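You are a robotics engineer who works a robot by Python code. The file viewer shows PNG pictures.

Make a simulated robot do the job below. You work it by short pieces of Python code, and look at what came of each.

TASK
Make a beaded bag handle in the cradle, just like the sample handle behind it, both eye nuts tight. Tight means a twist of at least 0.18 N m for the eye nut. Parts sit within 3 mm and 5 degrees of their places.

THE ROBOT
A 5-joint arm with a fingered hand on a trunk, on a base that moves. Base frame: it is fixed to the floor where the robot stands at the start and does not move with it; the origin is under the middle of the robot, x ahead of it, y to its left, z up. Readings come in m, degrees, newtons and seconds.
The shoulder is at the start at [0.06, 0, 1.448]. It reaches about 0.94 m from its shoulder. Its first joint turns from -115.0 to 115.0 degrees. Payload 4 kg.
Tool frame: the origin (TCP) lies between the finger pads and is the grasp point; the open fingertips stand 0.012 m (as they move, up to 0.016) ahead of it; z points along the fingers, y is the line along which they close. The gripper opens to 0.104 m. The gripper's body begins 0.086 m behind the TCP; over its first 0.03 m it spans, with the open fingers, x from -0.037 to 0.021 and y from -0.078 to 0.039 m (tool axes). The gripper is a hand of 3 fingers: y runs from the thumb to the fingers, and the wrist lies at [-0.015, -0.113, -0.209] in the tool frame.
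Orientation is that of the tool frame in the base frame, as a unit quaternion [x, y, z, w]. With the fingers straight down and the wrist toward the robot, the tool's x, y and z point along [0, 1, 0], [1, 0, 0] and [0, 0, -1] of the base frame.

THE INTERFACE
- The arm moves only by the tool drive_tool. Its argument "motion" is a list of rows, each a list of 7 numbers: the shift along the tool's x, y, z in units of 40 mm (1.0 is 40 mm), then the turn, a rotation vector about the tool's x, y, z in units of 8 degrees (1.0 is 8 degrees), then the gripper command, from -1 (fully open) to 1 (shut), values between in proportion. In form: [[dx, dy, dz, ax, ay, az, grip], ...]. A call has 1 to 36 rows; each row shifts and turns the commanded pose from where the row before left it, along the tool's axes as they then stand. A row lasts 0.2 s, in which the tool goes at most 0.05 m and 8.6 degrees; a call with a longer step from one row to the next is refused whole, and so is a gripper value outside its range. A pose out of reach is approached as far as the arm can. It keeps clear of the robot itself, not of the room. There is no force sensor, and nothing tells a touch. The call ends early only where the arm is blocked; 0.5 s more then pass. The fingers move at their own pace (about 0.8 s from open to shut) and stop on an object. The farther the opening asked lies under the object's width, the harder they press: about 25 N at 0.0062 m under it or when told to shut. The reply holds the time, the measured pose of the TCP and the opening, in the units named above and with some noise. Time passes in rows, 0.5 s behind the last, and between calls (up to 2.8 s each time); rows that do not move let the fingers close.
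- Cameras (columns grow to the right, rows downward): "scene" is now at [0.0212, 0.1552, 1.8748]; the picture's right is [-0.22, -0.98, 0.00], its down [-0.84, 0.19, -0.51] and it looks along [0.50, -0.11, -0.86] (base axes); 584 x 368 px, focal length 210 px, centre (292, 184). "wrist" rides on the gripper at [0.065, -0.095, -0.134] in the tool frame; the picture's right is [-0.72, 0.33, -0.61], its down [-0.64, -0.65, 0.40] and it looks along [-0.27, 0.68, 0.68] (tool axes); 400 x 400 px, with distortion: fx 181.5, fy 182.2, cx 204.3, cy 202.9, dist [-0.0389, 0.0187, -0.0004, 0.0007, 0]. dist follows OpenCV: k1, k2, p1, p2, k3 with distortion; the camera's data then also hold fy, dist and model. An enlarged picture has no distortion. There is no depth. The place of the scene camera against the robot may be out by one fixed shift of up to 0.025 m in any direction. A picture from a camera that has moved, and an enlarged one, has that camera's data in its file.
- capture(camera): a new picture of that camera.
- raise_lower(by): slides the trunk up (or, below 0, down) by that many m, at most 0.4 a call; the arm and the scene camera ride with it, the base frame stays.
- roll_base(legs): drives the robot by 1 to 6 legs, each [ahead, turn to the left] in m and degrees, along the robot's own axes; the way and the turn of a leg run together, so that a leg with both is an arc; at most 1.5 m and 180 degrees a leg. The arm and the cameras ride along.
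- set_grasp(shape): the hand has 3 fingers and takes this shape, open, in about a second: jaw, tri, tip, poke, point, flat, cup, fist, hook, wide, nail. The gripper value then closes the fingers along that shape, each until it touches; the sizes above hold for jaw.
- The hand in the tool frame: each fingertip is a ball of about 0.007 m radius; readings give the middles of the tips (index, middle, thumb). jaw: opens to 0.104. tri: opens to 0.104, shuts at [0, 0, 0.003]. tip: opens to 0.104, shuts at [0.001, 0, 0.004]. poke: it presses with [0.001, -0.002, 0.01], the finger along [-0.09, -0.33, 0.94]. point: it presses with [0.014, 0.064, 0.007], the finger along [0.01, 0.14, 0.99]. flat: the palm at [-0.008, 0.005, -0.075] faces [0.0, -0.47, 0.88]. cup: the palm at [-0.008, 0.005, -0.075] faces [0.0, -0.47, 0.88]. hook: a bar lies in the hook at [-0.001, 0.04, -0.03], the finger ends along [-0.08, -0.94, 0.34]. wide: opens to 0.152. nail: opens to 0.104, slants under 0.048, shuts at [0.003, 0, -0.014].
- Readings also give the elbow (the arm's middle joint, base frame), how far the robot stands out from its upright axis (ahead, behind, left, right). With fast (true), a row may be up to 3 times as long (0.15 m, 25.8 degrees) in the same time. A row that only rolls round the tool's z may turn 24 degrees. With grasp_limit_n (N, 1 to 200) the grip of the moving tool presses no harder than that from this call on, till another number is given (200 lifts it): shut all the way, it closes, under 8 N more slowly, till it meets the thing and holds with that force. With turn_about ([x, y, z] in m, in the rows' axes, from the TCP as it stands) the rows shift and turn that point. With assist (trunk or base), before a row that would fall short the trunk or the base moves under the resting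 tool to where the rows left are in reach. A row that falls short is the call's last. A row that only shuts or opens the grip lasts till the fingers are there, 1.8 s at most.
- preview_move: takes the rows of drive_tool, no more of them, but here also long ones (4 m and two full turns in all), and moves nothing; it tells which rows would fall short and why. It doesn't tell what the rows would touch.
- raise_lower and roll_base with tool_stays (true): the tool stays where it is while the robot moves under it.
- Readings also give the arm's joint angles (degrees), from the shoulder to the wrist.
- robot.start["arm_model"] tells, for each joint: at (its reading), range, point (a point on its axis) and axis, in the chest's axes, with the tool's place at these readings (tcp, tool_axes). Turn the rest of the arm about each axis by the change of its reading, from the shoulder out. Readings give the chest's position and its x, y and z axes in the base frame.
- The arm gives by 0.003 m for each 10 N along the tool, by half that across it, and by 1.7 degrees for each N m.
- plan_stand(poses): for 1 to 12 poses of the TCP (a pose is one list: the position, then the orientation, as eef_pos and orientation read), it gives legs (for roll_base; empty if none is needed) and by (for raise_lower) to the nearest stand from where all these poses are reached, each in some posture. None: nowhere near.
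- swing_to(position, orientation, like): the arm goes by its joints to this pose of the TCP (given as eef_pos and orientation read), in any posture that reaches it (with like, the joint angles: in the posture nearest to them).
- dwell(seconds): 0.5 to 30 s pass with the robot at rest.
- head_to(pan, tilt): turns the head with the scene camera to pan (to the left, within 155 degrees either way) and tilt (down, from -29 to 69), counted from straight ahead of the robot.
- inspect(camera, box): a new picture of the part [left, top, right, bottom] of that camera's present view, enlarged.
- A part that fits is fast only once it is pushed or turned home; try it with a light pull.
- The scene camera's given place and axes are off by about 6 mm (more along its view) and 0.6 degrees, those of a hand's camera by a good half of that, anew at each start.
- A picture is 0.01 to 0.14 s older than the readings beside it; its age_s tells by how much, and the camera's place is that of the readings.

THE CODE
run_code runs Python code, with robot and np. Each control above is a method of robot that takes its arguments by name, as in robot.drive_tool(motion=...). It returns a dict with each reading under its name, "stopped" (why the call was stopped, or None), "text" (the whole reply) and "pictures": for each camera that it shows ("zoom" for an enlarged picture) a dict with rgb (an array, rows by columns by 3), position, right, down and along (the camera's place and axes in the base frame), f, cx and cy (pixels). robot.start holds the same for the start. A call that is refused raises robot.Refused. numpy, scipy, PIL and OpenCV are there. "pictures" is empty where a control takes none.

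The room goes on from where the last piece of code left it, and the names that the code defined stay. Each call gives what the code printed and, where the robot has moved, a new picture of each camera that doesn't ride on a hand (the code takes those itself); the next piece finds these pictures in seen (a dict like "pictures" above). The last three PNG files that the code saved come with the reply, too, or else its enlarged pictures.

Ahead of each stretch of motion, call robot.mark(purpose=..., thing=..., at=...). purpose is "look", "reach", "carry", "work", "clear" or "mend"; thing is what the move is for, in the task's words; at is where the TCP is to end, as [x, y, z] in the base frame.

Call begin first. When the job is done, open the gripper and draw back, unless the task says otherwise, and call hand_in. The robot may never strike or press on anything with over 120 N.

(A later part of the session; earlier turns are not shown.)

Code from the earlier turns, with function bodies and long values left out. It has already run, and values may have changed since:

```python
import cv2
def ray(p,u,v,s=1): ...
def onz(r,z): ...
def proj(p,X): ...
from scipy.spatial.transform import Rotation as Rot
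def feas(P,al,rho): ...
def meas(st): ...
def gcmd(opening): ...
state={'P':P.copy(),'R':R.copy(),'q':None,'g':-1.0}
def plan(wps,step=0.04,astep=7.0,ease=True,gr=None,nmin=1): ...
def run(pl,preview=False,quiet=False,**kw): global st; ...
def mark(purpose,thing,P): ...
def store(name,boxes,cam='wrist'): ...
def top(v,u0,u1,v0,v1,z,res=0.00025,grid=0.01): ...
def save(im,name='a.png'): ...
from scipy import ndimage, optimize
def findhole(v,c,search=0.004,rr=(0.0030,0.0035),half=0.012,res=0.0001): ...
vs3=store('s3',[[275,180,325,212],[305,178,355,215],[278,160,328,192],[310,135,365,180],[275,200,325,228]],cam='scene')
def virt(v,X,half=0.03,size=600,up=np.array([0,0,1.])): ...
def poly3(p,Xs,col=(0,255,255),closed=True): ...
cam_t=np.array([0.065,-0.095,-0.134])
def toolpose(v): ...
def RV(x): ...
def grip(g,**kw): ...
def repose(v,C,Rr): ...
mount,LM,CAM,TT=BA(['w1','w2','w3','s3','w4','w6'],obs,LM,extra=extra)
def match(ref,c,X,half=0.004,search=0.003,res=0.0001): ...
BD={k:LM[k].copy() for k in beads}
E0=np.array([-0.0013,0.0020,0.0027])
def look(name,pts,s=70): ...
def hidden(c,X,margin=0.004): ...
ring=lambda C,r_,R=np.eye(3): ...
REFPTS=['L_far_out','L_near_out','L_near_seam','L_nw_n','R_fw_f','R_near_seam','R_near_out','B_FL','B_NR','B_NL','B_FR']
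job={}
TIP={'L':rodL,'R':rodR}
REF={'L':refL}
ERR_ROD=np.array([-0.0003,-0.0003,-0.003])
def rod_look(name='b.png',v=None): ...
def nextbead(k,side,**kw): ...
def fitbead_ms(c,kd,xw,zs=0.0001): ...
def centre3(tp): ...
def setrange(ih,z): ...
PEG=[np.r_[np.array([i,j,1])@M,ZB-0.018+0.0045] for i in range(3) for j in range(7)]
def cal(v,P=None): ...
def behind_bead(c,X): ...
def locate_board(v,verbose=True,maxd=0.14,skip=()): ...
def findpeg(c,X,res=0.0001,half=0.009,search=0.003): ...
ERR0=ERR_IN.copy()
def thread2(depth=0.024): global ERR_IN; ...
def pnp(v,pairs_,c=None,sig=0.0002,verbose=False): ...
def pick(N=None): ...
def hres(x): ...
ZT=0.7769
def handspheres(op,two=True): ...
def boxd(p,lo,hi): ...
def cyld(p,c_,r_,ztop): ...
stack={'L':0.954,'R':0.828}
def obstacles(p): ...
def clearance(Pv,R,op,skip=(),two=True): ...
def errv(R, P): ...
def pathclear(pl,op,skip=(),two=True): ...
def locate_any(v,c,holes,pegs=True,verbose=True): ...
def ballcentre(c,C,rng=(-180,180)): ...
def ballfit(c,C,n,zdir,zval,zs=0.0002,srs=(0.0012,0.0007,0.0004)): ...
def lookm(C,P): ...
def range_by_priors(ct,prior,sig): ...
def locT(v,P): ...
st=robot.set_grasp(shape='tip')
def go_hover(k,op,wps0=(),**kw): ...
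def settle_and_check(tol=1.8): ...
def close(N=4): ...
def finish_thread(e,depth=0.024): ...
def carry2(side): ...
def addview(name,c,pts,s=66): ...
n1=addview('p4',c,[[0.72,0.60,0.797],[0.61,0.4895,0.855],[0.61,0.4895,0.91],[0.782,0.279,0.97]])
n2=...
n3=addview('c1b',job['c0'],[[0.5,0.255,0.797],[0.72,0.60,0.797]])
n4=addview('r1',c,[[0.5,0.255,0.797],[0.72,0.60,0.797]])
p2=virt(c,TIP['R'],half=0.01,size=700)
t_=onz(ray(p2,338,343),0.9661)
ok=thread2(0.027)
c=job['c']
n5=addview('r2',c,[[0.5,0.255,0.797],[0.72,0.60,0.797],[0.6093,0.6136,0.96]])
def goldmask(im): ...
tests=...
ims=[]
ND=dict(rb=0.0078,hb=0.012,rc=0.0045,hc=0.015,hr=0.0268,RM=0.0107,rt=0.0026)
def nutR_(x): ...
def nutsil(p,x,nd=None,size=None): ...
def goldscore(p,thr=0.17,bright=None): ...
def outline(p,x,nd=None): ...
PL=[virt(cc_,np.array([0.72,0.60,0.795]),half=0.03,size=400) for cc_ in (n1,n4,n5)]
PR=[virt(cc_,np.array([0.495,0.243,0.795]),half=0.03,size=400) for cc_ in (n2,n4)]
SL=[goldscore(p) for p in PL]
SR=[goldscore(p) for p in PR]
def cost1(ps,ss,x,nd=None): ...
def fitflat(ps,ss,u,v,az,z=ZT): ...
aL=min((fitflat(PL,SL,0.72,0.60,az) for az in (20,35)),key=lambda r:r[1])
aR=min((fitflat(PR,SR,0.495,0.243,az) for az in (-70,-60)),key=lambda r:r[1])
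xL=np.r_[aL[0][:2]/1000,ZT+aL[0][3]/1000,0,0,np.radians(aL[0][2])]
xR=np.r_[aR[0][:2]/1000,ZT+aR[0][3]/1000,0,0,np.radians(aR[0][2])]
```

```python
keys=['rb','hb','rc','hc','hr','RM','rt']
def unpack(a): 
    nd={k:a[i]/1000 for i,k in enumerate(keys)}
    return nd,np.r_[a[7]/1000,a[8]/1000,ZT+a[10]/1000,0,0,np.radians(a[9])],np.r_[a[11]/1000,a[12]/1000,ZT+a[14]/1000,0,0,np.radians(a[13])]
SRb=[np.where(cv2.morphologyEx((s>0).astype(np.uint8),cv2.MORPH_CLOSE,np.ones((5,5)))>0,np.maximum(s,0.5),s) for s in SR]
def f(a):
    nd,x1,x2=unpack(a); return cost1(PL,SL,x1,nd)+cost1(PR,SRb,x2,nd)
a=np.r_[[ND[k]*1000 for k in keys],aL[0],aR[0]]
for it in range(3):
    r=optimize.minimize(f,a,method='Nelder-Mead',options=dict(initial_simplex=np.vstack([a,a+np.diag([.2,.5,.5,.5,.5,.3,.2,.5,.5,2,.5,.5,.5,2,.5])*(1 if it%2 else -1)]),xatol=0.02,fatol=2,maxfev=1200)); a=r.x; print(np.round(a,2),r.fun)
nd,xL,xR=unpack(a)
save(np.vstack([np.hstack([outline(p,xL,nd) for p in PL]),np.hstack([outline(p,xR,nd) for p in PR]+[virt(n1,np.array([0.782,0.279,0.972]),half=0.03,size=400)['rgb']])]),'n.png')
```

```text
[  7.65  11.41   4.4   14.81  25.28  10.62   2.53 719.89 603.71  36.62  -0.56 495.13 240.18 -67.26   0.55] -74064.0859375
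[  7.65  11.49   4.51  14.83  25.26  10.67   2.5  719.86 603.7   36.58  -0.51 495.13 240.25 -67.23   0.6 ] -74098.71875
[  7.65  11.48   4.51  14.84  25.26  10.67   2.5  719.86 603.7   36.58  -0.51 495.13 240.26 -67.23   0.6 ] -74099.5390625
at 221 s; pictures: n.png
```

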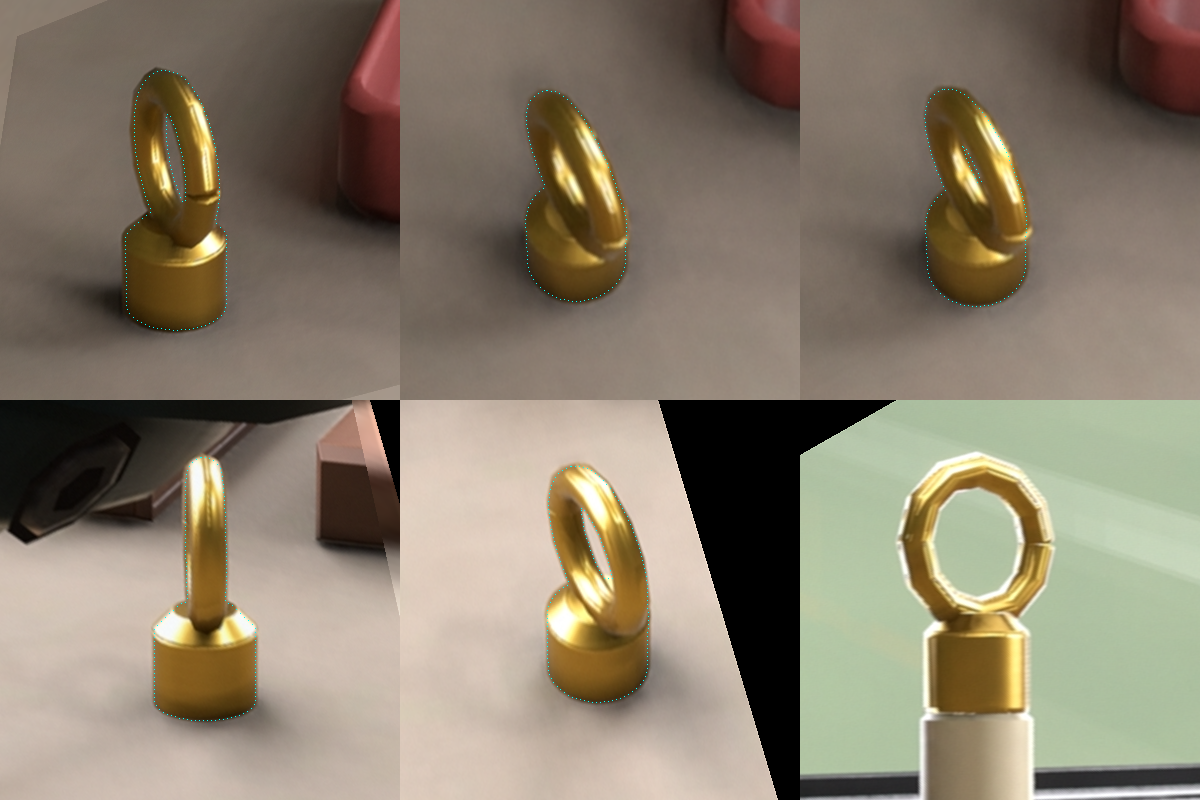

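```python
ND.update(nd); stack['R']=0.954
NUT={'L':xL.copy(),'R':xR.copy()}
for s_ in 'LR': NUT[s_][2]=0.7772
OFFN=np.array([0.0003,-0.0003,0.0035])
def hazi(R): y=R[:,1]; return np.degrees(np.arctan2(y[1],y[0]))
wrap=lambda a:(a+180)%360-180
def axpose(C,rho,off,al=0):
    """command pose that puts tool point off (true tool) at C"""
    P=np.array(C,float)
    for i in range(4): P=C-feas(P,al,rho)@off
    return np.r_[P,al,rho]
def KK(P): return np.array([0.0001,-0.0001,-0.0019])+feas(P,37,0)@E0
def rho_for(C,az,off,r0):
    return optimize.brentq(lambda r:wrap(hazi(feas(axpose(C,r,off)[:3],0,r))-az),r0-60,r0+60)
C=NUT['R'][:3]+[0,0,ND['hr']]; Cc=C-KK(C); rho=rho_for(Cc,np.degrees(NUT['R'][5])+180,OFFN,-146); qg=axpose(Cc,rho,OFFN); Rg=feas(qg[:3],0,rho)
print(qg,Rg.round(3),KK(C))
qh=qg.copy(); qh[:3]-=Rg[:,2]*0.026
q=state['q'].copy(); mix=lambda t:q[3:]*(1-t)+qh[3:]*t
wps=[[q[0]-0.001,q[1],0.992,*mix(0)],[q[0]-0.025,q[1]-0.04,1.0,*mix(0.15)],[0.535,0.35,0.955,*mix(0.55)],[qh[0]-0.004,qh[1]+0.022,0.872,*mix(0.92)],qh]
pl=plan(wps,step=0.04,astep=8.0); pl=[(qq,gcmd(0.028) if i<5 else gcmd(0.038)) for i,(qq,_) in enumerate(pl)]
print(len(pl),run(pl,preview=True)); print(pathclear(pl[2:],0.038,two=False)); print(clearance(qg[:3]+errv(Rg,qg[:3]),Rg,0.038,[],False)[:3])
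sv=store('s',[[340,130,440,200]],cam='scene'); sc=repose(sv,CAM['s3'][0]+(sv['base']['position']-vs3['base']['position']),CAM['s3'][1])
for px in [(376,154),(374,168),(378,180),(384,193)]: print(px,onz(ray(sc['base'],*px),0.785))
```

```text
[   0.4936    0.2449    0.8097    0.     -145.2083] [[-0.922 -0.309  0.233]
 [-0.387  0.736 -0.555]
 [-0.    -0.602 -0.799]] [ 0.0009 -0.0024 -0.0046]
18 every row is in reach
fingertips at the last pose, as now bent (base frame): [[0.552, -0.012, 0.818], [0.565, 0.011, 0.876], [0.551, -0.033, 0.835]]
[(23.6, 'table', 'f'), (27.2, 'rodR', 'f'), (33.3, 'stackR', 'f'), (62.0, 'board', 'f'), (65.8, 'gcube', 'f')]
[(2.9, 'table', 'f'), (64.0, 'board', 'f'), (67.6, 'gcube', 'h')]
(376, 154) [0.6432 0.1155 0.785 ]
(374, 168) [0.5576 0.163  0.785 ]
(378, 180) [0.4837 0.1722 0.785 ]
(384, 193) [0.4074 0.1735 0.785 ]
at 221 s; pictures: scene, 1626_zoom.png
```

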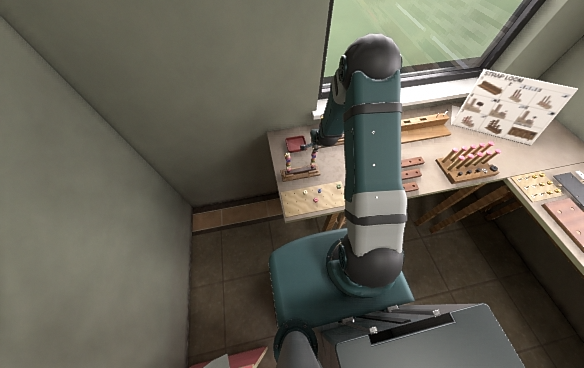

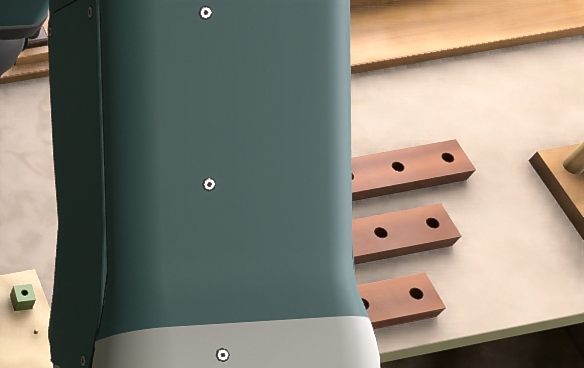

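```python
mark('clear','cream cylinder bead',[q[0],q[1],0.992]); run([(q,gcmd(0.028))],quiet=True)
mark('reach','right eye nut',qh[:3]); run(pl)
def nutview(name,C,extra=()):
    v=look(name,[C,meas(st)[0]]+list(extra)); return v,cal(v)
v,c=nutview('nh',C,[NUT['R'][:3]])
p=virt(c,NUT['R'][:3]+[0,0,0.02],half=0.035,size=700)
save(np.hstack([outline(p,NUT['R']),cv2.resize(c['base']['rgb'],(700,700))]),'a.png'); print(st['fingertips'],st['joint angles'],(c['tool'][0]-state['P']-errv(state['R'],state['P']))*1000)
```

```text
t 226.4 rows 18 stopped None P [0.4886 0.2598 0.8267] err mm [ 0.9986  0.4674 -3.7424] ang [0.04 0.13 0.01] open 0.0374
[[-0.0003, 0.0264, 0.004], [-0.0095, -0.003, -0.0471], [0.0005, -0.0271, 0.0024]] [31.9, 65.9, 0.0, 93.7, 0.0, 20.6, -145.2] [ 0.7225  2.8644 -1.6949]
at 226 s; pictures: scene, a.png
```

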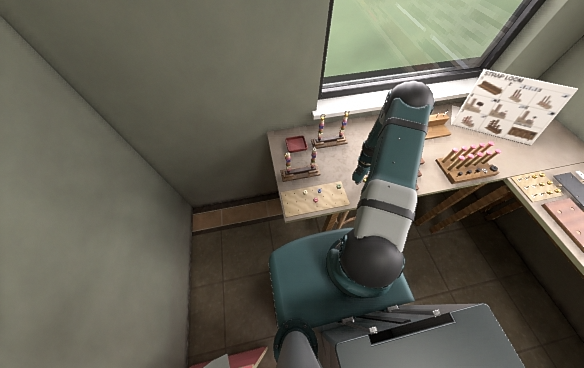

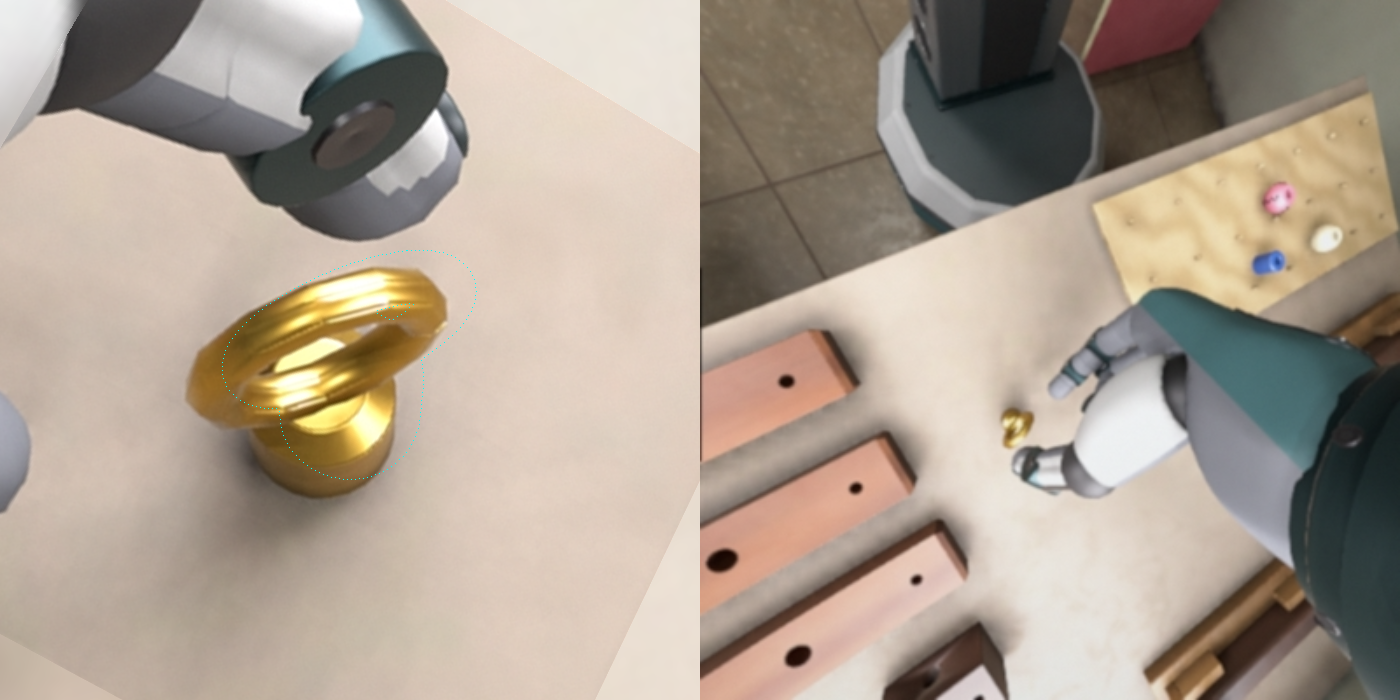

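```python
def cal2(v,P=None):
    """camera from the true TCP (cmd + K), right for any roll"""
    Pc,R=toolpose(v); Pt=0.6*(v['cmd'][0]+np.array([0,0,-0.0002]))+0.4*(v['meas'][0]+np.array([0,0,0.0019]))+KK(v['cmd'][0]) if P is None else P
    return cal(v,P=Pt-R@E0)
pts=[BD[j] for j in ('bcyl','cracked','creamball')]+[LM[j] for j in ('R_near_out','R_far_out','R_near_seam','R_far_seam','R_fw_n','R_fw_f')]+[PEG[i] for i in (6,5,12,13,4,11)]
v=look('nh',[C,meas(st)[0],NUT['R'][:3]]+pts); c=cal2(v); print(REFPTS)
pr=[]
for j in ('bcyl','cracked','creamball'):
    Y=findhole(c,BD[j],search=0.004,rr=(0.0031,0.0036),half=0.010)[0]; print(j,(Y-BD[j])*1000); pr.append((BD[j],Y))
for j in REFPTS:
    px=proj(c['base'],LM[j])[0]
    if hidden(c,LM[j]) or px.min()<5 or px.max()>395: continue
    Y_,sc=match(REF['R'],c,LM[j],half=0.005,search=0.005); print(j,None if Y_ is None else (Y_-LM[j])*1000,sc)
for i in (6,5,12,13,4,11):
    Y=findpeg(c,PEG[i],half=0.016,search=0.004); print(i,None if Y is None else (Y-PEG[i])*1000)
p=virt(c,NUT['R'][:3]+[0,0,0.02],half=0.03,size=500); s_=goldscore(p,thr=0.2,bright=245)
t1=top(c,0.37,0.53,0.35,0.6,0.7873,0.0003); 
save(np.hstack([outline(p,NUT['R']),np.repeat(((s_+1)*127).astype(np.uint8)[...,None],3,2)]),'a.png')
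```

```text
['L_far_out', 'L_near_out', 'L_near_seam', 'L_nw_n', 'R_fw_f', 'R_near_seam', 'R_near_out', 'B_FL', 'B_NR', 'B_NL', 'B_FR']
bcyl [-2.5942 -0.9639  0.    ]
cracked [-2.1052 -1.5286  0.    ]
creamball [-1.7925 -2.7778  0.    ]
6 [ 1.2 -0.2  0. ]
5 [ 1.1 -0.3  0. ]
12 [-4.  -0.7  0. ]
13 [-4.   0.2  0. ]
4 [ 1.  -0.4  0. ]
11 [ 1.1 -0.3  0. ]
at 226 s; pictures: a.png
```

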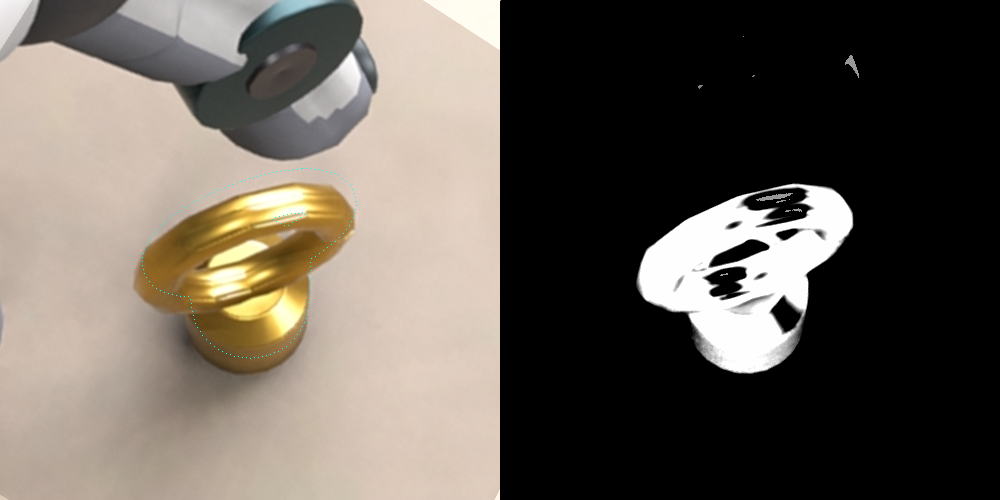

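```python
def goldscore2(p,thr=0.2):
    f=p['rgb'].astype(np.float32); s=(0.5*(f[...,0]+f[...,1])-f[...,2])/(f.sum(2)+10); sc=np.clip((s-thr*0.8)/0.04,-1,1)
    sc[(f[...,1]<0.52*f[...,0])]=-1
    hi=(f[...,0]>238)&(f[...,1]>226); sc[hi]=np.maximum(sc[hi],0.0)
    m=cv2.morphologyEx((sc>0.2).astype(np.uint8),cv2.MORPH_CLOSE,np.ones((7,7))); fl=ndimage.binary_fill_holes(m); sc[fl]=np.maximum(sc[fl],0)
    return sc
def fitnut(ps,ss,x0,sig,fixdir=None):
    """sig: prior sigmas (3 m, 2 rad, 1 rad)"""
    sig=np.array(sig,float); A=sum((nutsil(p,x0)>0.5).sum() for p in ps)
    f=lambda a:cost1(ps,ss,x0+a*sig)/A*400+0.5*(a@a)
    a=np.zeros(6); st0=np.minimum(1,np.array([.001,.001,.001,.03,.03,.08])/sig)
    for it in range(3):
        r=optimize.minimize(f,a,method='Nelder-Mead',options=dict(initial_simplex=np.vstack([a,a+np.diag(st0)*(1 if it%2 else -1)/(it+1)]),xatol=0.003,fatol=0.02,maxfev=500)); a=r.x
    return x0+a*sig,-r.fun/400
def nut_in_tool(c,x):
    P_,R_=c['tool']; Rn=nutR_(x); return dict(c=R_.T@(x[:3]+Rn[:,2]*ND['hr']-P_)-E0,R=R_.T@Rn)
def nut_world(c,ih):
    P_,R_=c['tool']; Rn=R_@ih['R']; n=Rn[:,2]; ax=np.cross([0,0,1],n); s_=np.linalg.norm(ax); rv=ax/max(s_,1e-9)*np.arctan2(s_,n[2]); M=Rot.from_rotvec(rv).as_matrix().T@Rn
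    return np.r_[P_+R_@(ih['c']+E0)-n*ND['hr'],rv[:2],np.arctan2(M[1,0],M[0,0])]
x1,q1=fitnut([p],[goldscore2(p)],NUT['R'],[.004,.004,.0008,1e-4,1e-4,.2]); print((x1[:3]-NUT['R'][:3])*1000,np.degrees(x1[5]),q1)
ih=nut_in_tool(c,x1); print('ring centre in tool',ih['c']*1000,'ring az vs hand',wrap(np.degrees(x1[5])+180-hazi(c['tool'][1])))
save(outline(p,x1),'a.png')
```

```text
[-1.8004  0.4139 -0.4352] -66.97093420660785 0.7336689744556927
ring centre in tool [ 2.5393  0.287  28.5021] ring az vs hand -1.0377257111741756
at 226 s; pictures: a.png
```

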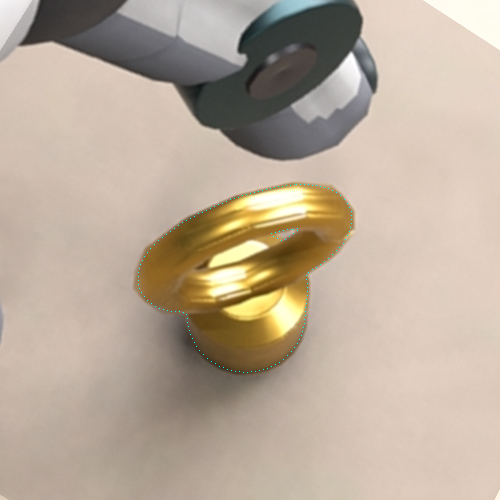

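```python
R_=state['R']; d=R_@(ih['c']-OFFN); q=state['q'].copy(); qg=q.copy(); qg[:3]+=d+np.array([0.0004,0.0002,-0.0003]); qg[4]+=1.0
mark('reach','right eye nut',qg[:3]); run(plan([qg],step=0.009,gr=gcmd(0.035)))
v=look('ng',[C,meas(st)[0],NUT['R'][:3]]); c=cal2(v); p=virt(c,x1[:3]+[0,0,0.02],half=0.03,size=500)
x2,q2=fitnut([p],[goldscore2(p)],x1,[.003,.003,.0006,1e-4,1e-4,.1]); ih=nut_in_tool(c,x2)
print((x2[:3]-x1[:3])*1000,q2,'ring centre in tool',ih['c']*1000,'ring az vs hand',wrap(np.degrees(x2[5])+180-hazi(c['tool'][1])),st['fingertips'])
def tipsover(p,c):
    for t_ in np.array(st['fingertips'])[[0,2]]:
        X=c['tool'][0]+c['tool'][1]@(t_+E0); px=proj(p,X)[0]; cv2.circle(p['rgb'],(int(px[0]),int(px[1])),int(0.007*p['f']/((X-p['position'])@p['along'])),(255,0,0),1)
p['rgb']=outline(p,x2); tipsover(p,c); save(cv2.resize(p['rgb'],(800,800)),'a.png')
```

```text
t 227.6 rows 5 stopped None P [0.4926 0.2452 0.8089] err mm [ 0.8271 -0.1204 -0.9216] ang [0.12 0.21 0.36] open 0.0363
[ 0.5902  0.0347 -0.0707] 0.775141708352352 ring centre in tool [-0.044   0.2335  4.2398] ring az vs hand 0.7072440341112269 [[-0.0005, 0.0246, 0.0035], [-0.0095, -0.003, -0.0471], [0.0002, -0.0258, 0.0035]]
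at 228 s; pictures: scene, a.png
```

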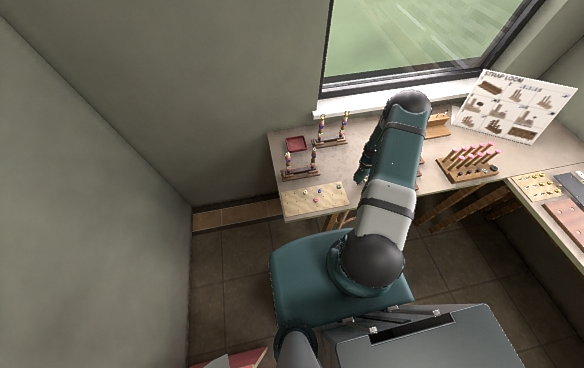

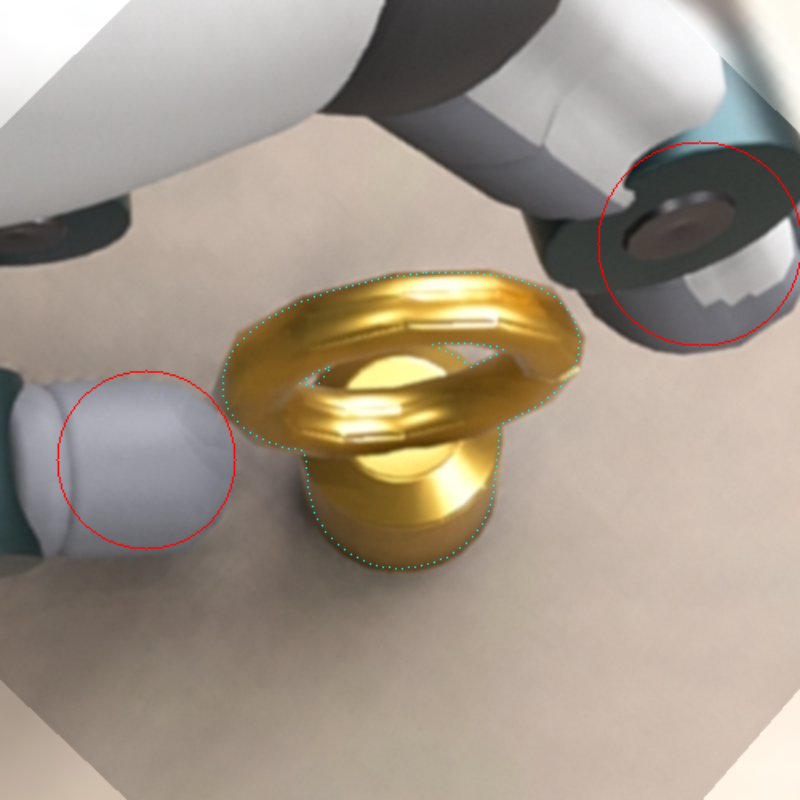

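```python
Pg_=c['tool'][0]+c['tool'][1]@E0
grip(1.0,grasp_limit_n=5,quiet=True)
v=look('ng',[C,meas(st)[0],NUT['R'][:3]]); cg=cal2(v,P=Pg_); p=virt(cg,x2[:3]+[0,0,0.02],half=0.03,size=500)
x3,q3=fitnut([p],[goldscore2(p)],x2,[.003,.003,.0004,.06,.06,.1]); ih=nut_in_tool(cg,x3)
print((x3[:3]-x2[:3])*1000,np.degrees(x3[3:]),q3,'ring centre in tool',ih['c']*1000,'axis in tool',ih['R'][:,2],'open',st['opening'],st['fingertips'])
p['rgb']=outline(p,x3); tipsover(p,cg); save(cv2.resize(p['rgb'],(800,800)),'a.png')
```

```text
[-0.8509  0.1994 -0.292 ] [ -2.8972  -1.6541 -67.8156] 0.6864092057078522 ring centre in tool [0.8672 2.0085 3.336 ] axis in tool [ 0.0121 -0.5521 -0.8337] open 0.025 [[0.0011, 0.0186, 0.003], [-0.0094, -0.0045, -0.0519], [-0.0004, -0.0173, 0.0019]]
at 229 s; pictures: scene, a.png
```

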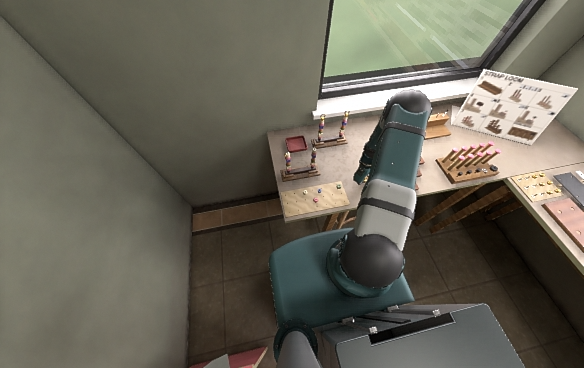

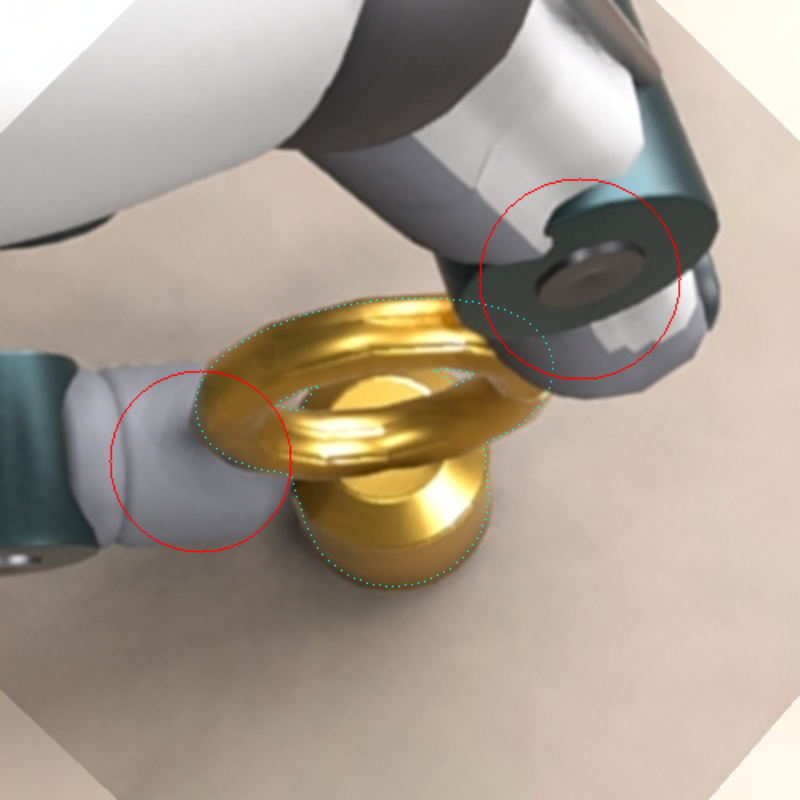

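```python
q=state['q'].copy(); mark('carry','right eye nut',q[:3]+[0,0.002,0.016])
run([(q+[0,0,0.004,0,0],1.0),(q+[0,0.0005,0.010,0,0],1.0),(q+[0,0.002,0.016,0,0],1.0)])
def heldnut(ih,c=None,name='a.png',sig=(.0015,.0015,.0003,.04,.04,.06),extra=()):
    if c is None:
        P_=state['P']+KK(state['P']); v=look('n',[P_+state['R']@ih['c']-[0,0,0.008]]+list(extra)); c=cal2(v)
    x0=nut_world(c,ih); p=virt(c,x0[:3]+[0,0,0.02],half=0.03,size=500)
    x,q_=fitnut([p],[goldscore2(p)],x0,sig); ih2=nut_in_tool(c,x)
    print('slip',((x[:3]-x0[:3])*1000).round(2),'tilt',np.degrees(x[3:5]).round(1),'az',round(np.degrees(x[5]),1),'vs hand',round((np.degrees(x[5])-hazi(c['tool'][1])+90)%180-90,1),'q',round(q_,2),'ring in tool',(ih2['c']*1000).round(2),'axis',ih2['R'][:,2].round(3),'open',st['opening'])
    p['rgb']=outline(p,x)
    if name: save(cv2.resize(p['rgb'],(700,700)),name)
    return c,x,ih2,p
c,x,ih,p=heldnut(ih)
```

```text
t 230.1 rows 3 stopped None P [0.4922 0.2469 0.8242] err mm [ 0.4101 -0.3981 -1.6216] ang [0.11 0.16 0.06] open 0.0241
slip [ 0.79  0.21 -0.14] tilt [-2.8 -2.9] az -68.1 vs hand -0.3 q 0.66 ring in tool [0.56 2.14 3.44] axis [ 0.032 -0.547 -0.837] open 0.0241
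at 230 s; pictures: scene, a.png
```

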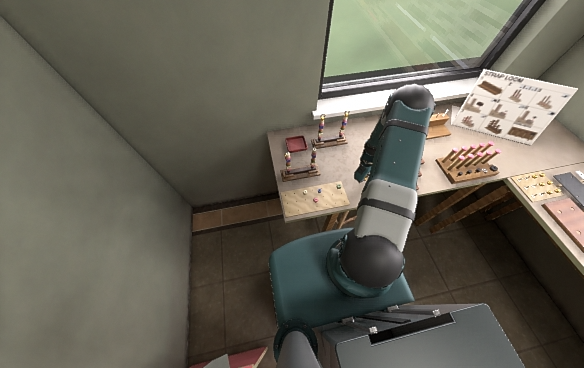

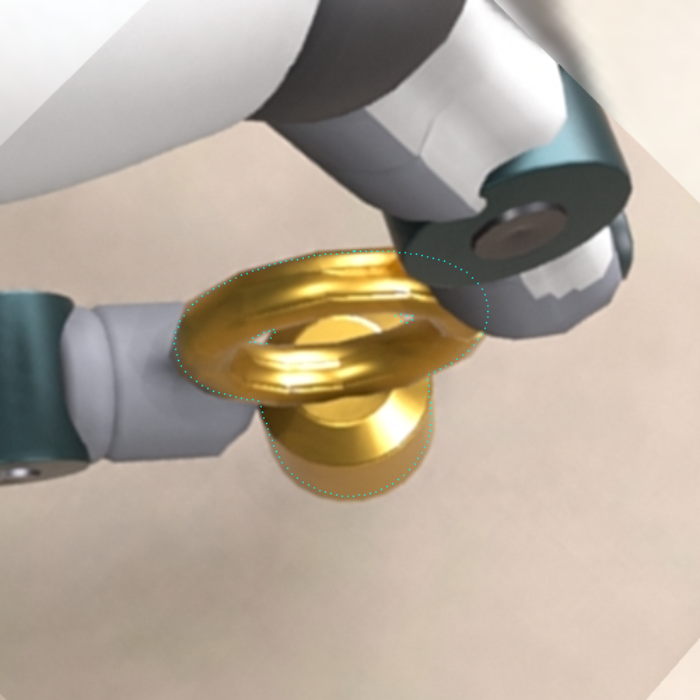

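```python
def thumbmask(p,c):
    m=np.zeros(p['rgb'].shape[:2],np.uint8); t=np.array(st['fingertips'])[2]; t[0]=0; t[2]=0.003
    for o,r in (([0,0,0],.0085),([0,-.004,-.006],.0095),([0,-.010,-.012],.011),([0,-.012,-.022],.011)):
        X=c['tool'][0]+c['tool'][1]@(t+o+E0); px=proj(p,X)[0]; cv2.circle(m,(int(px[0]),int(px[1])),int(r*p['f']/((X-p['position'])@p['along'])),1,-1)
    return m>0
def nutscore(p,c,thr=0.135):
    s=goldscore2(p,thr); m=thumbmask(p,c); s[m]=np.maximum(s[m],0); return s
def heldnut(ih,c=None,name='a.png',sig=(.0015,.0015,.0003,.04,.04,.06),extra=(),thr=0.135,show=False):
    if c is None:
        P_=state['P']+KK(state['P']); v=look('n',[P_+state['R']@ih['c']-[0,0,0.008]]+list(extra)); c=cal2(v)
    x0=nut_world(c,ih); p=virt(c,x0[:3]+[0,0,0.02],half=0.03,size=500); s=nutscore(p,c,thr)
    x,q_=fitnut([p],[s],x0,sig); ih2=nut_in_tool(c,x)
    print('slip',((x[:3]-x0[:3])*1000).round(2),'tilt',np.degrees(x[3:5]).round(1),'az',round(np.degrees(x[5]),1),'vs hand',round((np.degrees(x[5])-hazi(c['tool'][1])+90)%180-90,1),'q',round(q_,2),'ring in tool',(ih2['c']*1000).round(2),'axis',ih2['R'][:,2].round(3),'open',st['opening'])
    p['rgb']=outline(p,x)
    if name: save(cv2.resize(p['rgb'],(700,700)) if not show else np.hstack([cv2.resize(p['rgb'],(700,700)),cv2.resize(np.repeat(((s+1)*127).astype(np.uint8)[...,None],3,2),(700,700))]),name)
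    return c,x,ih2,p
c,x,ih,p=heldnut(ih,c,show=True)
```

```text
slip [-0.38 -0.17  0.07] tilt [-2.9 -2.1] az -67.9 vs hand 0.0 q 0.85 ring in tool [0.61 1.99 3.45] axis [ 0.018 -0.551 -0.835] open 0.0241
at 230 s; pictures: a.png
```

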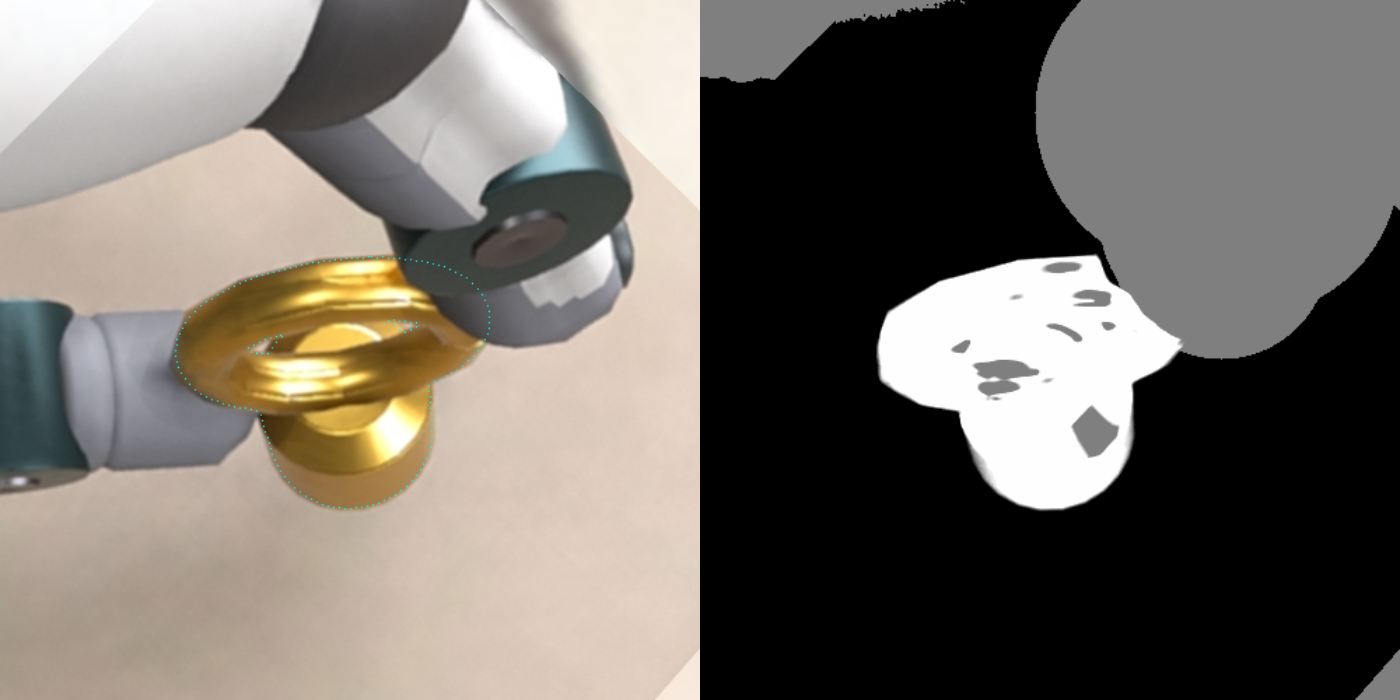

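```python
def mouth(ih): return ih['c']-ih['R'][:,2]*ND['hr']
def best_al(P,rho,ih): return optimize.minimize_scalar(lambda a:-(feas(P,a,rho)@ih['R'][:,2])[2],bounds=(-8,8),method='bounded').x
tip=TIP['R'].copy(); rho0=-166; al0=best_al(tip,rho0,ih); R0=feas(tip,al0,rho0); print(al0,R0@ih['R'][:,2])
Mh=tip+[0,0,0.014]-R0[:,0]*0.006; qh=axpose(Mh-KK(tip),rho0,mouth(ih),al0); q=state['q'].copy(); mix=lambda t:q[3:]*(1-t)+qh[3:]*t
wps=[[q[0]+0.012,q[1]+0.025,0.875,*mix(0.15)],[q[0]+0.055,q[1]+0.11,0.985,*mix(0.55)],[qh[0]-0.018,qh[1]-0.04,qh[2]+0.008,*mix(0.9)],qh]
pl=plan(wps,step=0.036); print(len(pl),qh,run(pl,preview=True)); print(pathclear(pl,0.026,two=False))
print([ (round(float(np.linalg.norm(x[0][:2]-tip[:2])),3),round(float(x[0][2]),3)) for x in pl])
nutjob=dict(ih=ih,side='R')
mark('carry','right eye nut',qh[:3]); run(pl)
c,x,ih,p=heldnut(ih,name=None,extra=[tip,tip-[0,0,0.012]])
p2=virt(c,tip,half=0.016,size=700); poly3(p2,ring(tip,0.0015)); poly3(p2,ring(tip-[0,0,0.012],0.007))
save(np.hstack([cv2.resize(p['rgb'],(700,700)),p2['rgb']]),'a.png'); save(c['base']['rgb'],'b.png')
```

```text
-3.7322608732734293 [-0.0001 -0.0021  1.    ]
12 [   0.6102    0.4976    1.0138   -3.7323 -166.    ] every row is in reach
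fingertips at the last pose, as now bent (base frame): [[0.77, 0.135, 0.999], [0.766, 0.152, 1.062], [0.79, 0.114, 1.02]]
[(25.2, 'rodR', 'f'), (35.1, 'stackR', 'f'), (40.7, 'table', 'f'), (79.6, 'board', 'f'), (81.3, 'gcube', 'f')]
[(0.26, 0.844), (0.243, 0.873), (0.224, 0.901), (0.205, 0.929), (0.183, 0.955), (0.158, 0.977), (0.129, 0.994), (0.098, 1.008), (0.066, 1.018), (0.033, 1.022), (0.005, 1.017), (0.008, 1.014)]
t 233.5 rows 12 stopped None P [0.6098 0.4971 1.0115] err mm [-0.3557 -0.5105 -2.334 ] ang [0.06 0.21 0.22] open 0.0233
slip [ 0.75 -0.66  0.13] tilt [-2.  -0.5] az -15.1 vs hand 1.1 q 0.83 ring in tool [0.25 1.65 3.52] axis [-0.013 -0.531 -0.847] open 0.0233
at 234 s; pictures: scene, a.png, b.png
```

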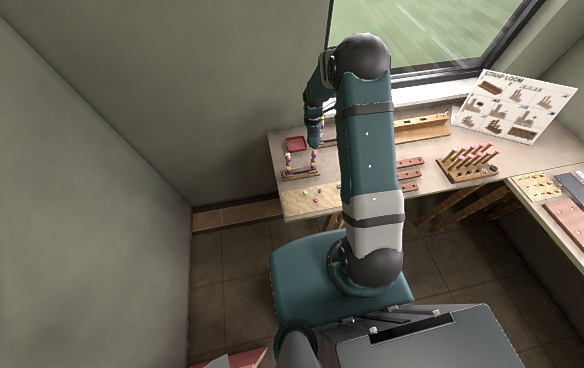

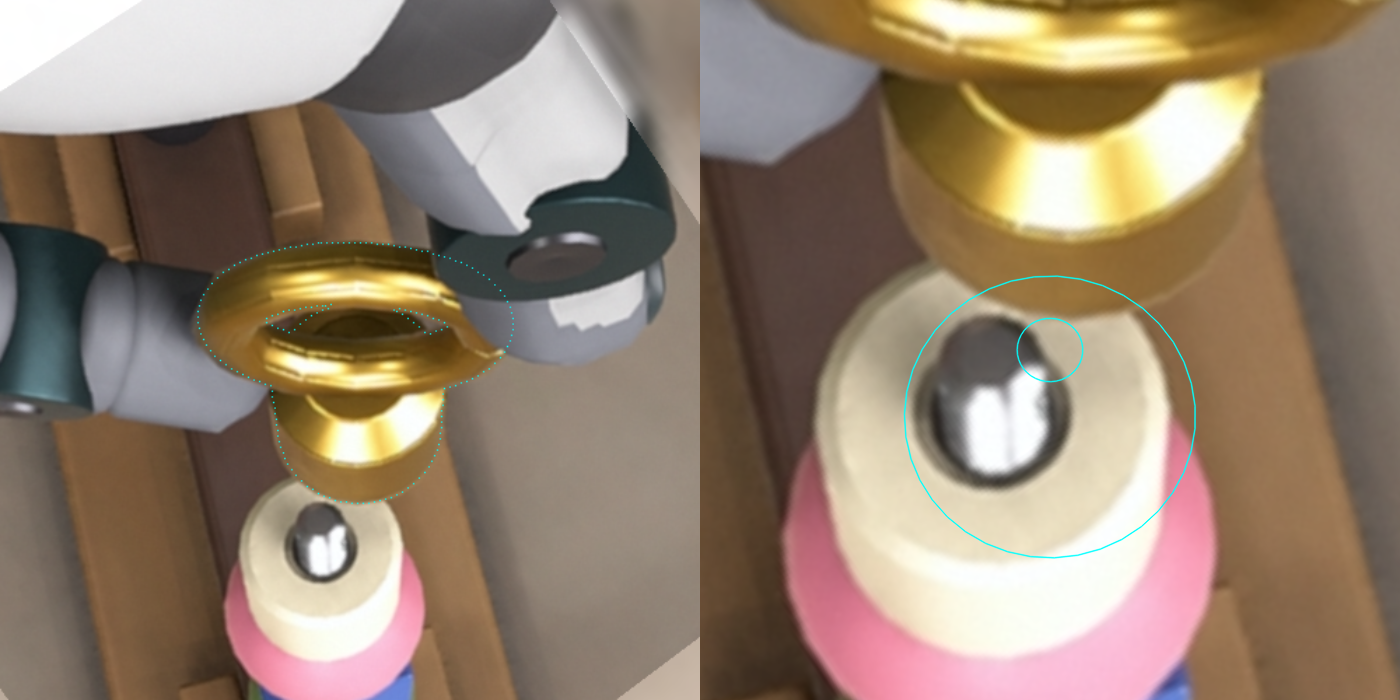

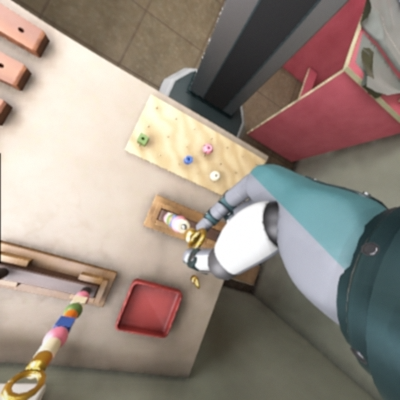

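```python
def landmarks(v,c,search=0.005,verbose=True,holes=('bcyl','cracked','creamball','gcube')):
    pr=[]; ks=[]
    intile=lambda X:any((lambda px:(px.min()>25 and px.max()<375))(proj(t,X)[0]) for t in v['tiles'])
    for j in holes:
        if hidden(c,BD[j]) or not intile(BD[j]): continue
        pr.append((BD[j],findhole(c,BD[j],search=search,rr=(0.0031,0.0036),half=0.011)[0])); ks.append(j)
    for j in [k for k in LM if k[:2] in('L_','R_','B_')]:
        if hidden(c,LM[j]) or not intile(LM[j]): continue
        Y_,sc=match(REF['R'],c,LM[j],half=0.005,search=search)
        if Y_ is not None and sc>0.6: pr.append((LM[j],Y_)); ks.append(j)
    if verbose:
        for k_,(a,b) in zip(ks,pr): print(k_,((b-a)*1000).round(1),end='; ')
        print()
    return pr
LMP=[BD[j] for j in ('bcyl','cracked','creamball','gcube')]+[LM[k] for k in LM if k[:2] in('L_','R_','B_')]
v=look('n',[tip+[0,0,0.02],tip]+LMP); c=cal2(v); pr=landmarks(v,c)
t1=top(c,0.57,0.65,0.44,0.53,0.8023,0.00015); t0=top(REF['R'],0.57,0.65,0.44,0.53,0.8023,0.00015)
g_=lambda t:t['rgb'] if isinstance(t,dict) else t
save(np.hstack([g_(t1),g_(t0)]),'b.png')
x0=nut_world(c,nutjob['ih']); p=virt(c,x0[:3]+[0,0,0.012],half=0.02,size=700)
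save(np.hstack([outline(p,x0),outline(p,nut_world(c,ih))]),'a.png')
```

```text
bcyl [-1.2  0.6  0. ]; cracked [-0.6  0.5  0. ]; creamball [-0.4 -0.9  0. ]; gcube [-1.2  1.3  0. ]; B_NR [-1.7  0.8  0. ]; L_fw_f [-1.5  0.6  0. ]; L_fw_n [-2.7  0.5  0. ]; L_nw_f [-1.9  0.7  0. ]; R_far_in [3.2 0.7 0. ]; R_far_seam [-1.2  0.7  0. ]; R_near_in [-1.7  0.8  0. ]; R_near_out [-2.   0.7  0. ]; R_near_seam [-1.9  0.7  0. ];
at 234 s; pictures: b.png, a.png
```

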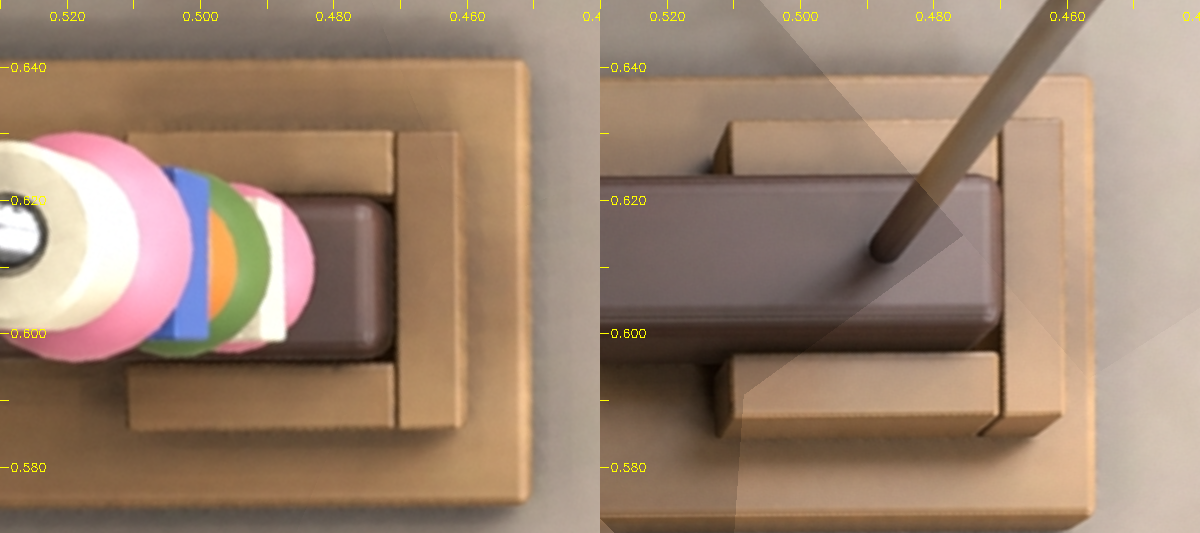

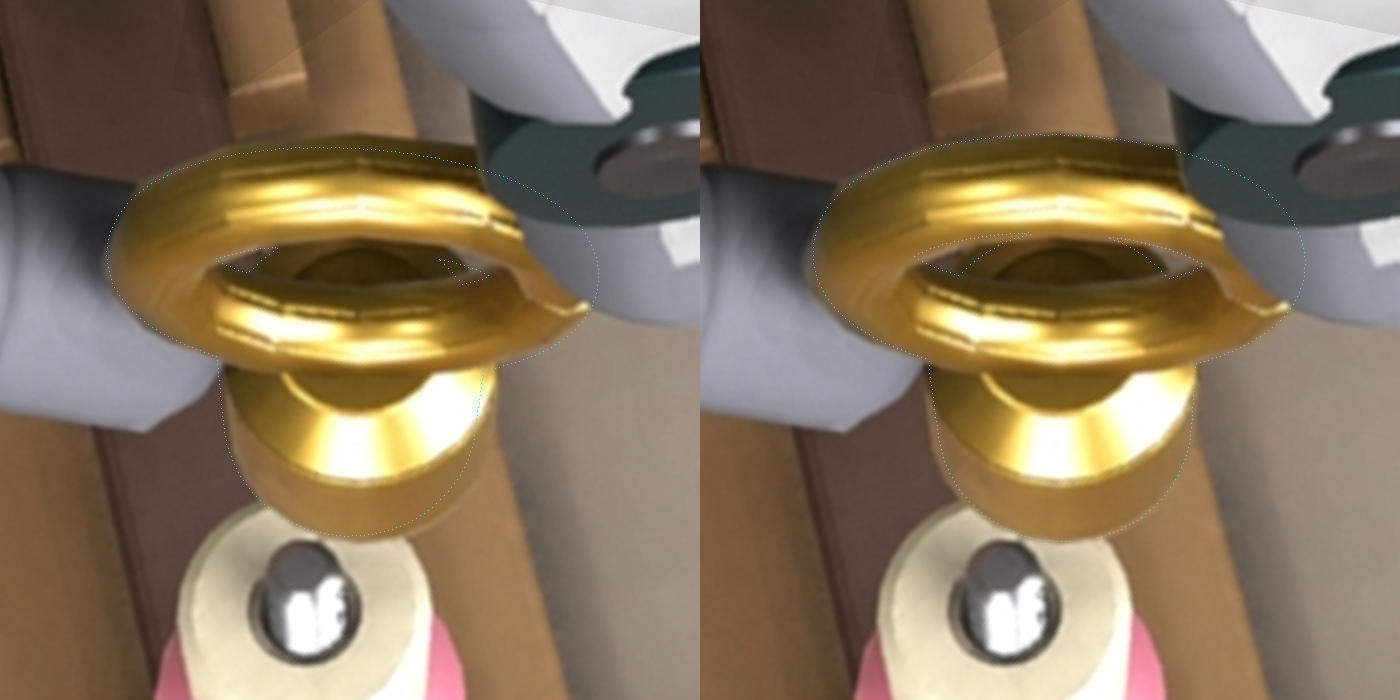

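```python
def pnp2(v,pr,c,sp=0.0018,sr=0.1,sig=0.00025,verbose=True):
    o=c['base']['position']; X=np.array([a for a,b in pr]); D=np.array([b for a,b in pr])-o; D/=np.linalg.norm(D,axis=1)[:,None]
    raw=lambda x: np.cross(X-(o+x[:3]),D@RV(x[3:]).T)/sig
    x=np.zeros(6); w=np.ones(len(X))*0.3
    for it in range(8):
        x=optimize.least_squares(lambda x:np.r_[(raw(x)*w[:,None]).ravel(),x[:3]/np.array([sp,sp,sp*0.6]),x[3:]/np.radians(sr)],x,x_scale=0.001).x
        e=np.linalg.norm(raw(x),axis=1); w=1/np.sqrt(1+(e/1.5)**2)
    if verbose: print('pnp',(x[:3]*1000).round(2),np.degrees(x[3:]).round(3),'res',(e*sig*1000).round(1))
    w_=repose(c,o+x[:3],RV(x[3:])); R=RV(x[3:])@c['tool'][1]; w_['tool']=(o+x[:3]-R@(cam_t+mount[:3]),R); w_['npnp']=int((e<2.5).sum()); return w_
c=pnp2(v,pr,c)
c,x,ih,p=heldnut(ih,c,name=None)
p2=virt(c,tip,half=0.008,size=700); poly3(p2,ring(tip,0.0015)); poly3(p2,ring(tip-[0,0,0.001],0.0024)); save(p2['rgb'],'a.png')
print('mouth - tip',(x[:3]-tip)*1000,'true TCP - cmd',(c['tool'][0]+c['tool'][1]@E0-state['P'])*1000,KK(tip)*1000)
```

```text
pnp [ 1.9  -0.74  1.21] [-0.028  0.032 -0.009] res [0.2 0.5 1.6 0.2 0.1 0.3 0.9 0.3 5.  0.6 0.1 0.3 0.3]
slip [ 0.06 -0.06  0.11] tilt [-2.1 -0.6] az -15.1 vs hand 1.1 q 0.8 ring in tool [0.28 1.61 3.43] axis [-0.014 -0.528 -0.849] open 0.0233
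mouth - tip [ 4.1687  3.9324 15.0239] true TCP - cmd [ 3.59   -2.6696 -3.7235] [ 1.9006 -1.6646 -4.6   ]
at 234 s; pictures: a.png
```

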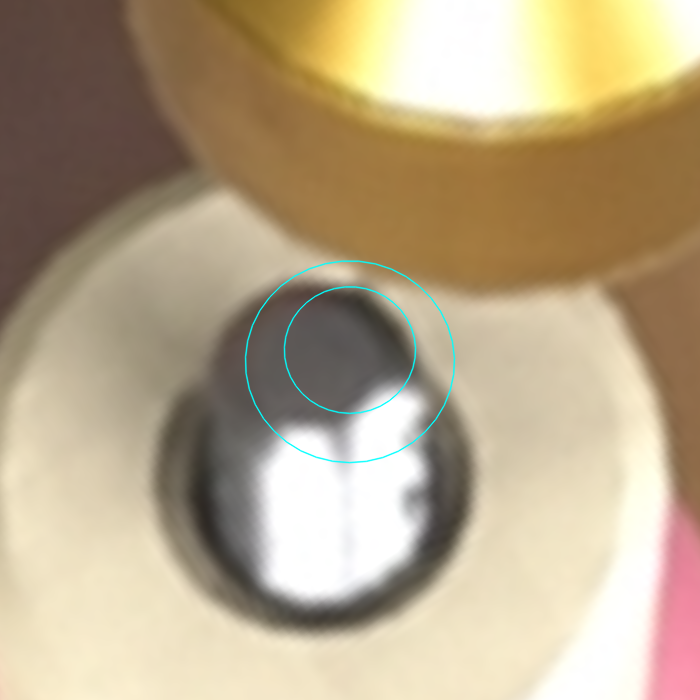

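```python
t_=np.array(onz(ray(p2,314,368),0.9661)); print((t_-tip)*1000); tip=t_; TIP['R']=t_.copy()
Kc=c['tool'][0]+c['tool'][1]@E0-state['P']
al1=best_al(tip,rho0,ih); print(al1)
q=state['q'].copy(); qa=axpose(tip+[0,0,0.002]-Kc,rho0,mouth(ih),al1); qm=0.3*q+0.7*qa; qm[2]=0.55*q[2]+0.45*qa[2]
mark('carry','right eye nut',qa[:3]); run([(qm,1.0),(0.25*qm+0.75*qa,1.0),(qa,1.0)])
def rodview(tip,Kc=None,verbose=False):
    v=look('n',[tip+[0,0,0.015],tip-[0,0,0.012]]+LMP)
    c=cal2(v) if Kc is None else cal2(v,P=state['P']+Kc+0.3*(v['meas'][0]-state['P']+[0,0,0.0022]))
    pr=landmarks(v,c,search=0.003,verbose=verbose); c=pnp2(v,pr,c,sp=0.001,verbose=True); return c
c=rodview(tip,Kc); c,x,ih,p=heldnut(ih,c,name=None)
print('mouth - tip',(x[:3]-tip)*1000,'true TCP - cmd',(c['tool'][0]+c['tool'][1]@E0-state['P'])*1000)
def nutpic(c,x,tip,name='a.png'):
    p2=virt(c,x[:3]+[0,0,0.004],half=0.022,size=800); p2['rgb']=outline(p2,x); poly3(p2,ring(tip,0.0024)); poly3(p2,ring(np.r_[tip[:2],0.954],0.0072)); save(p2['rgb'],name)
nutpic(c,x,tip)
```

```text
[-0.881  -0.2711  0.    ]
-4.776685151387744
t 235.2 rows 3 stopped None P [0.6065 0.4936 0.9991] err mm [ 0.952   0.2082 -1.72  ] ang [0.08 0.11 0.02] open 0.023
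pnp [0.48 0.2  0.67] [ 0.007  0.046 -0.092] res [0.1 0.3 1.4 0.2 0.1 0.8 0.3 1.5 0.  0.3 0.2]
slip [-0.16  0.01  0.11] tilt [-1.6  0.7] az -16.1 vs hand 0.7 q 0.8 ring in tool [0.43 1.51 3.35] axis [-0.009 -0.535 -0.845] open 0.023
mouth - tip [0.4638 0.2773 2.929 ] true TCP - cmd [ 4.3223 -2.4067 -2.9084]
at 235 s; pictures: scene, a.png
```

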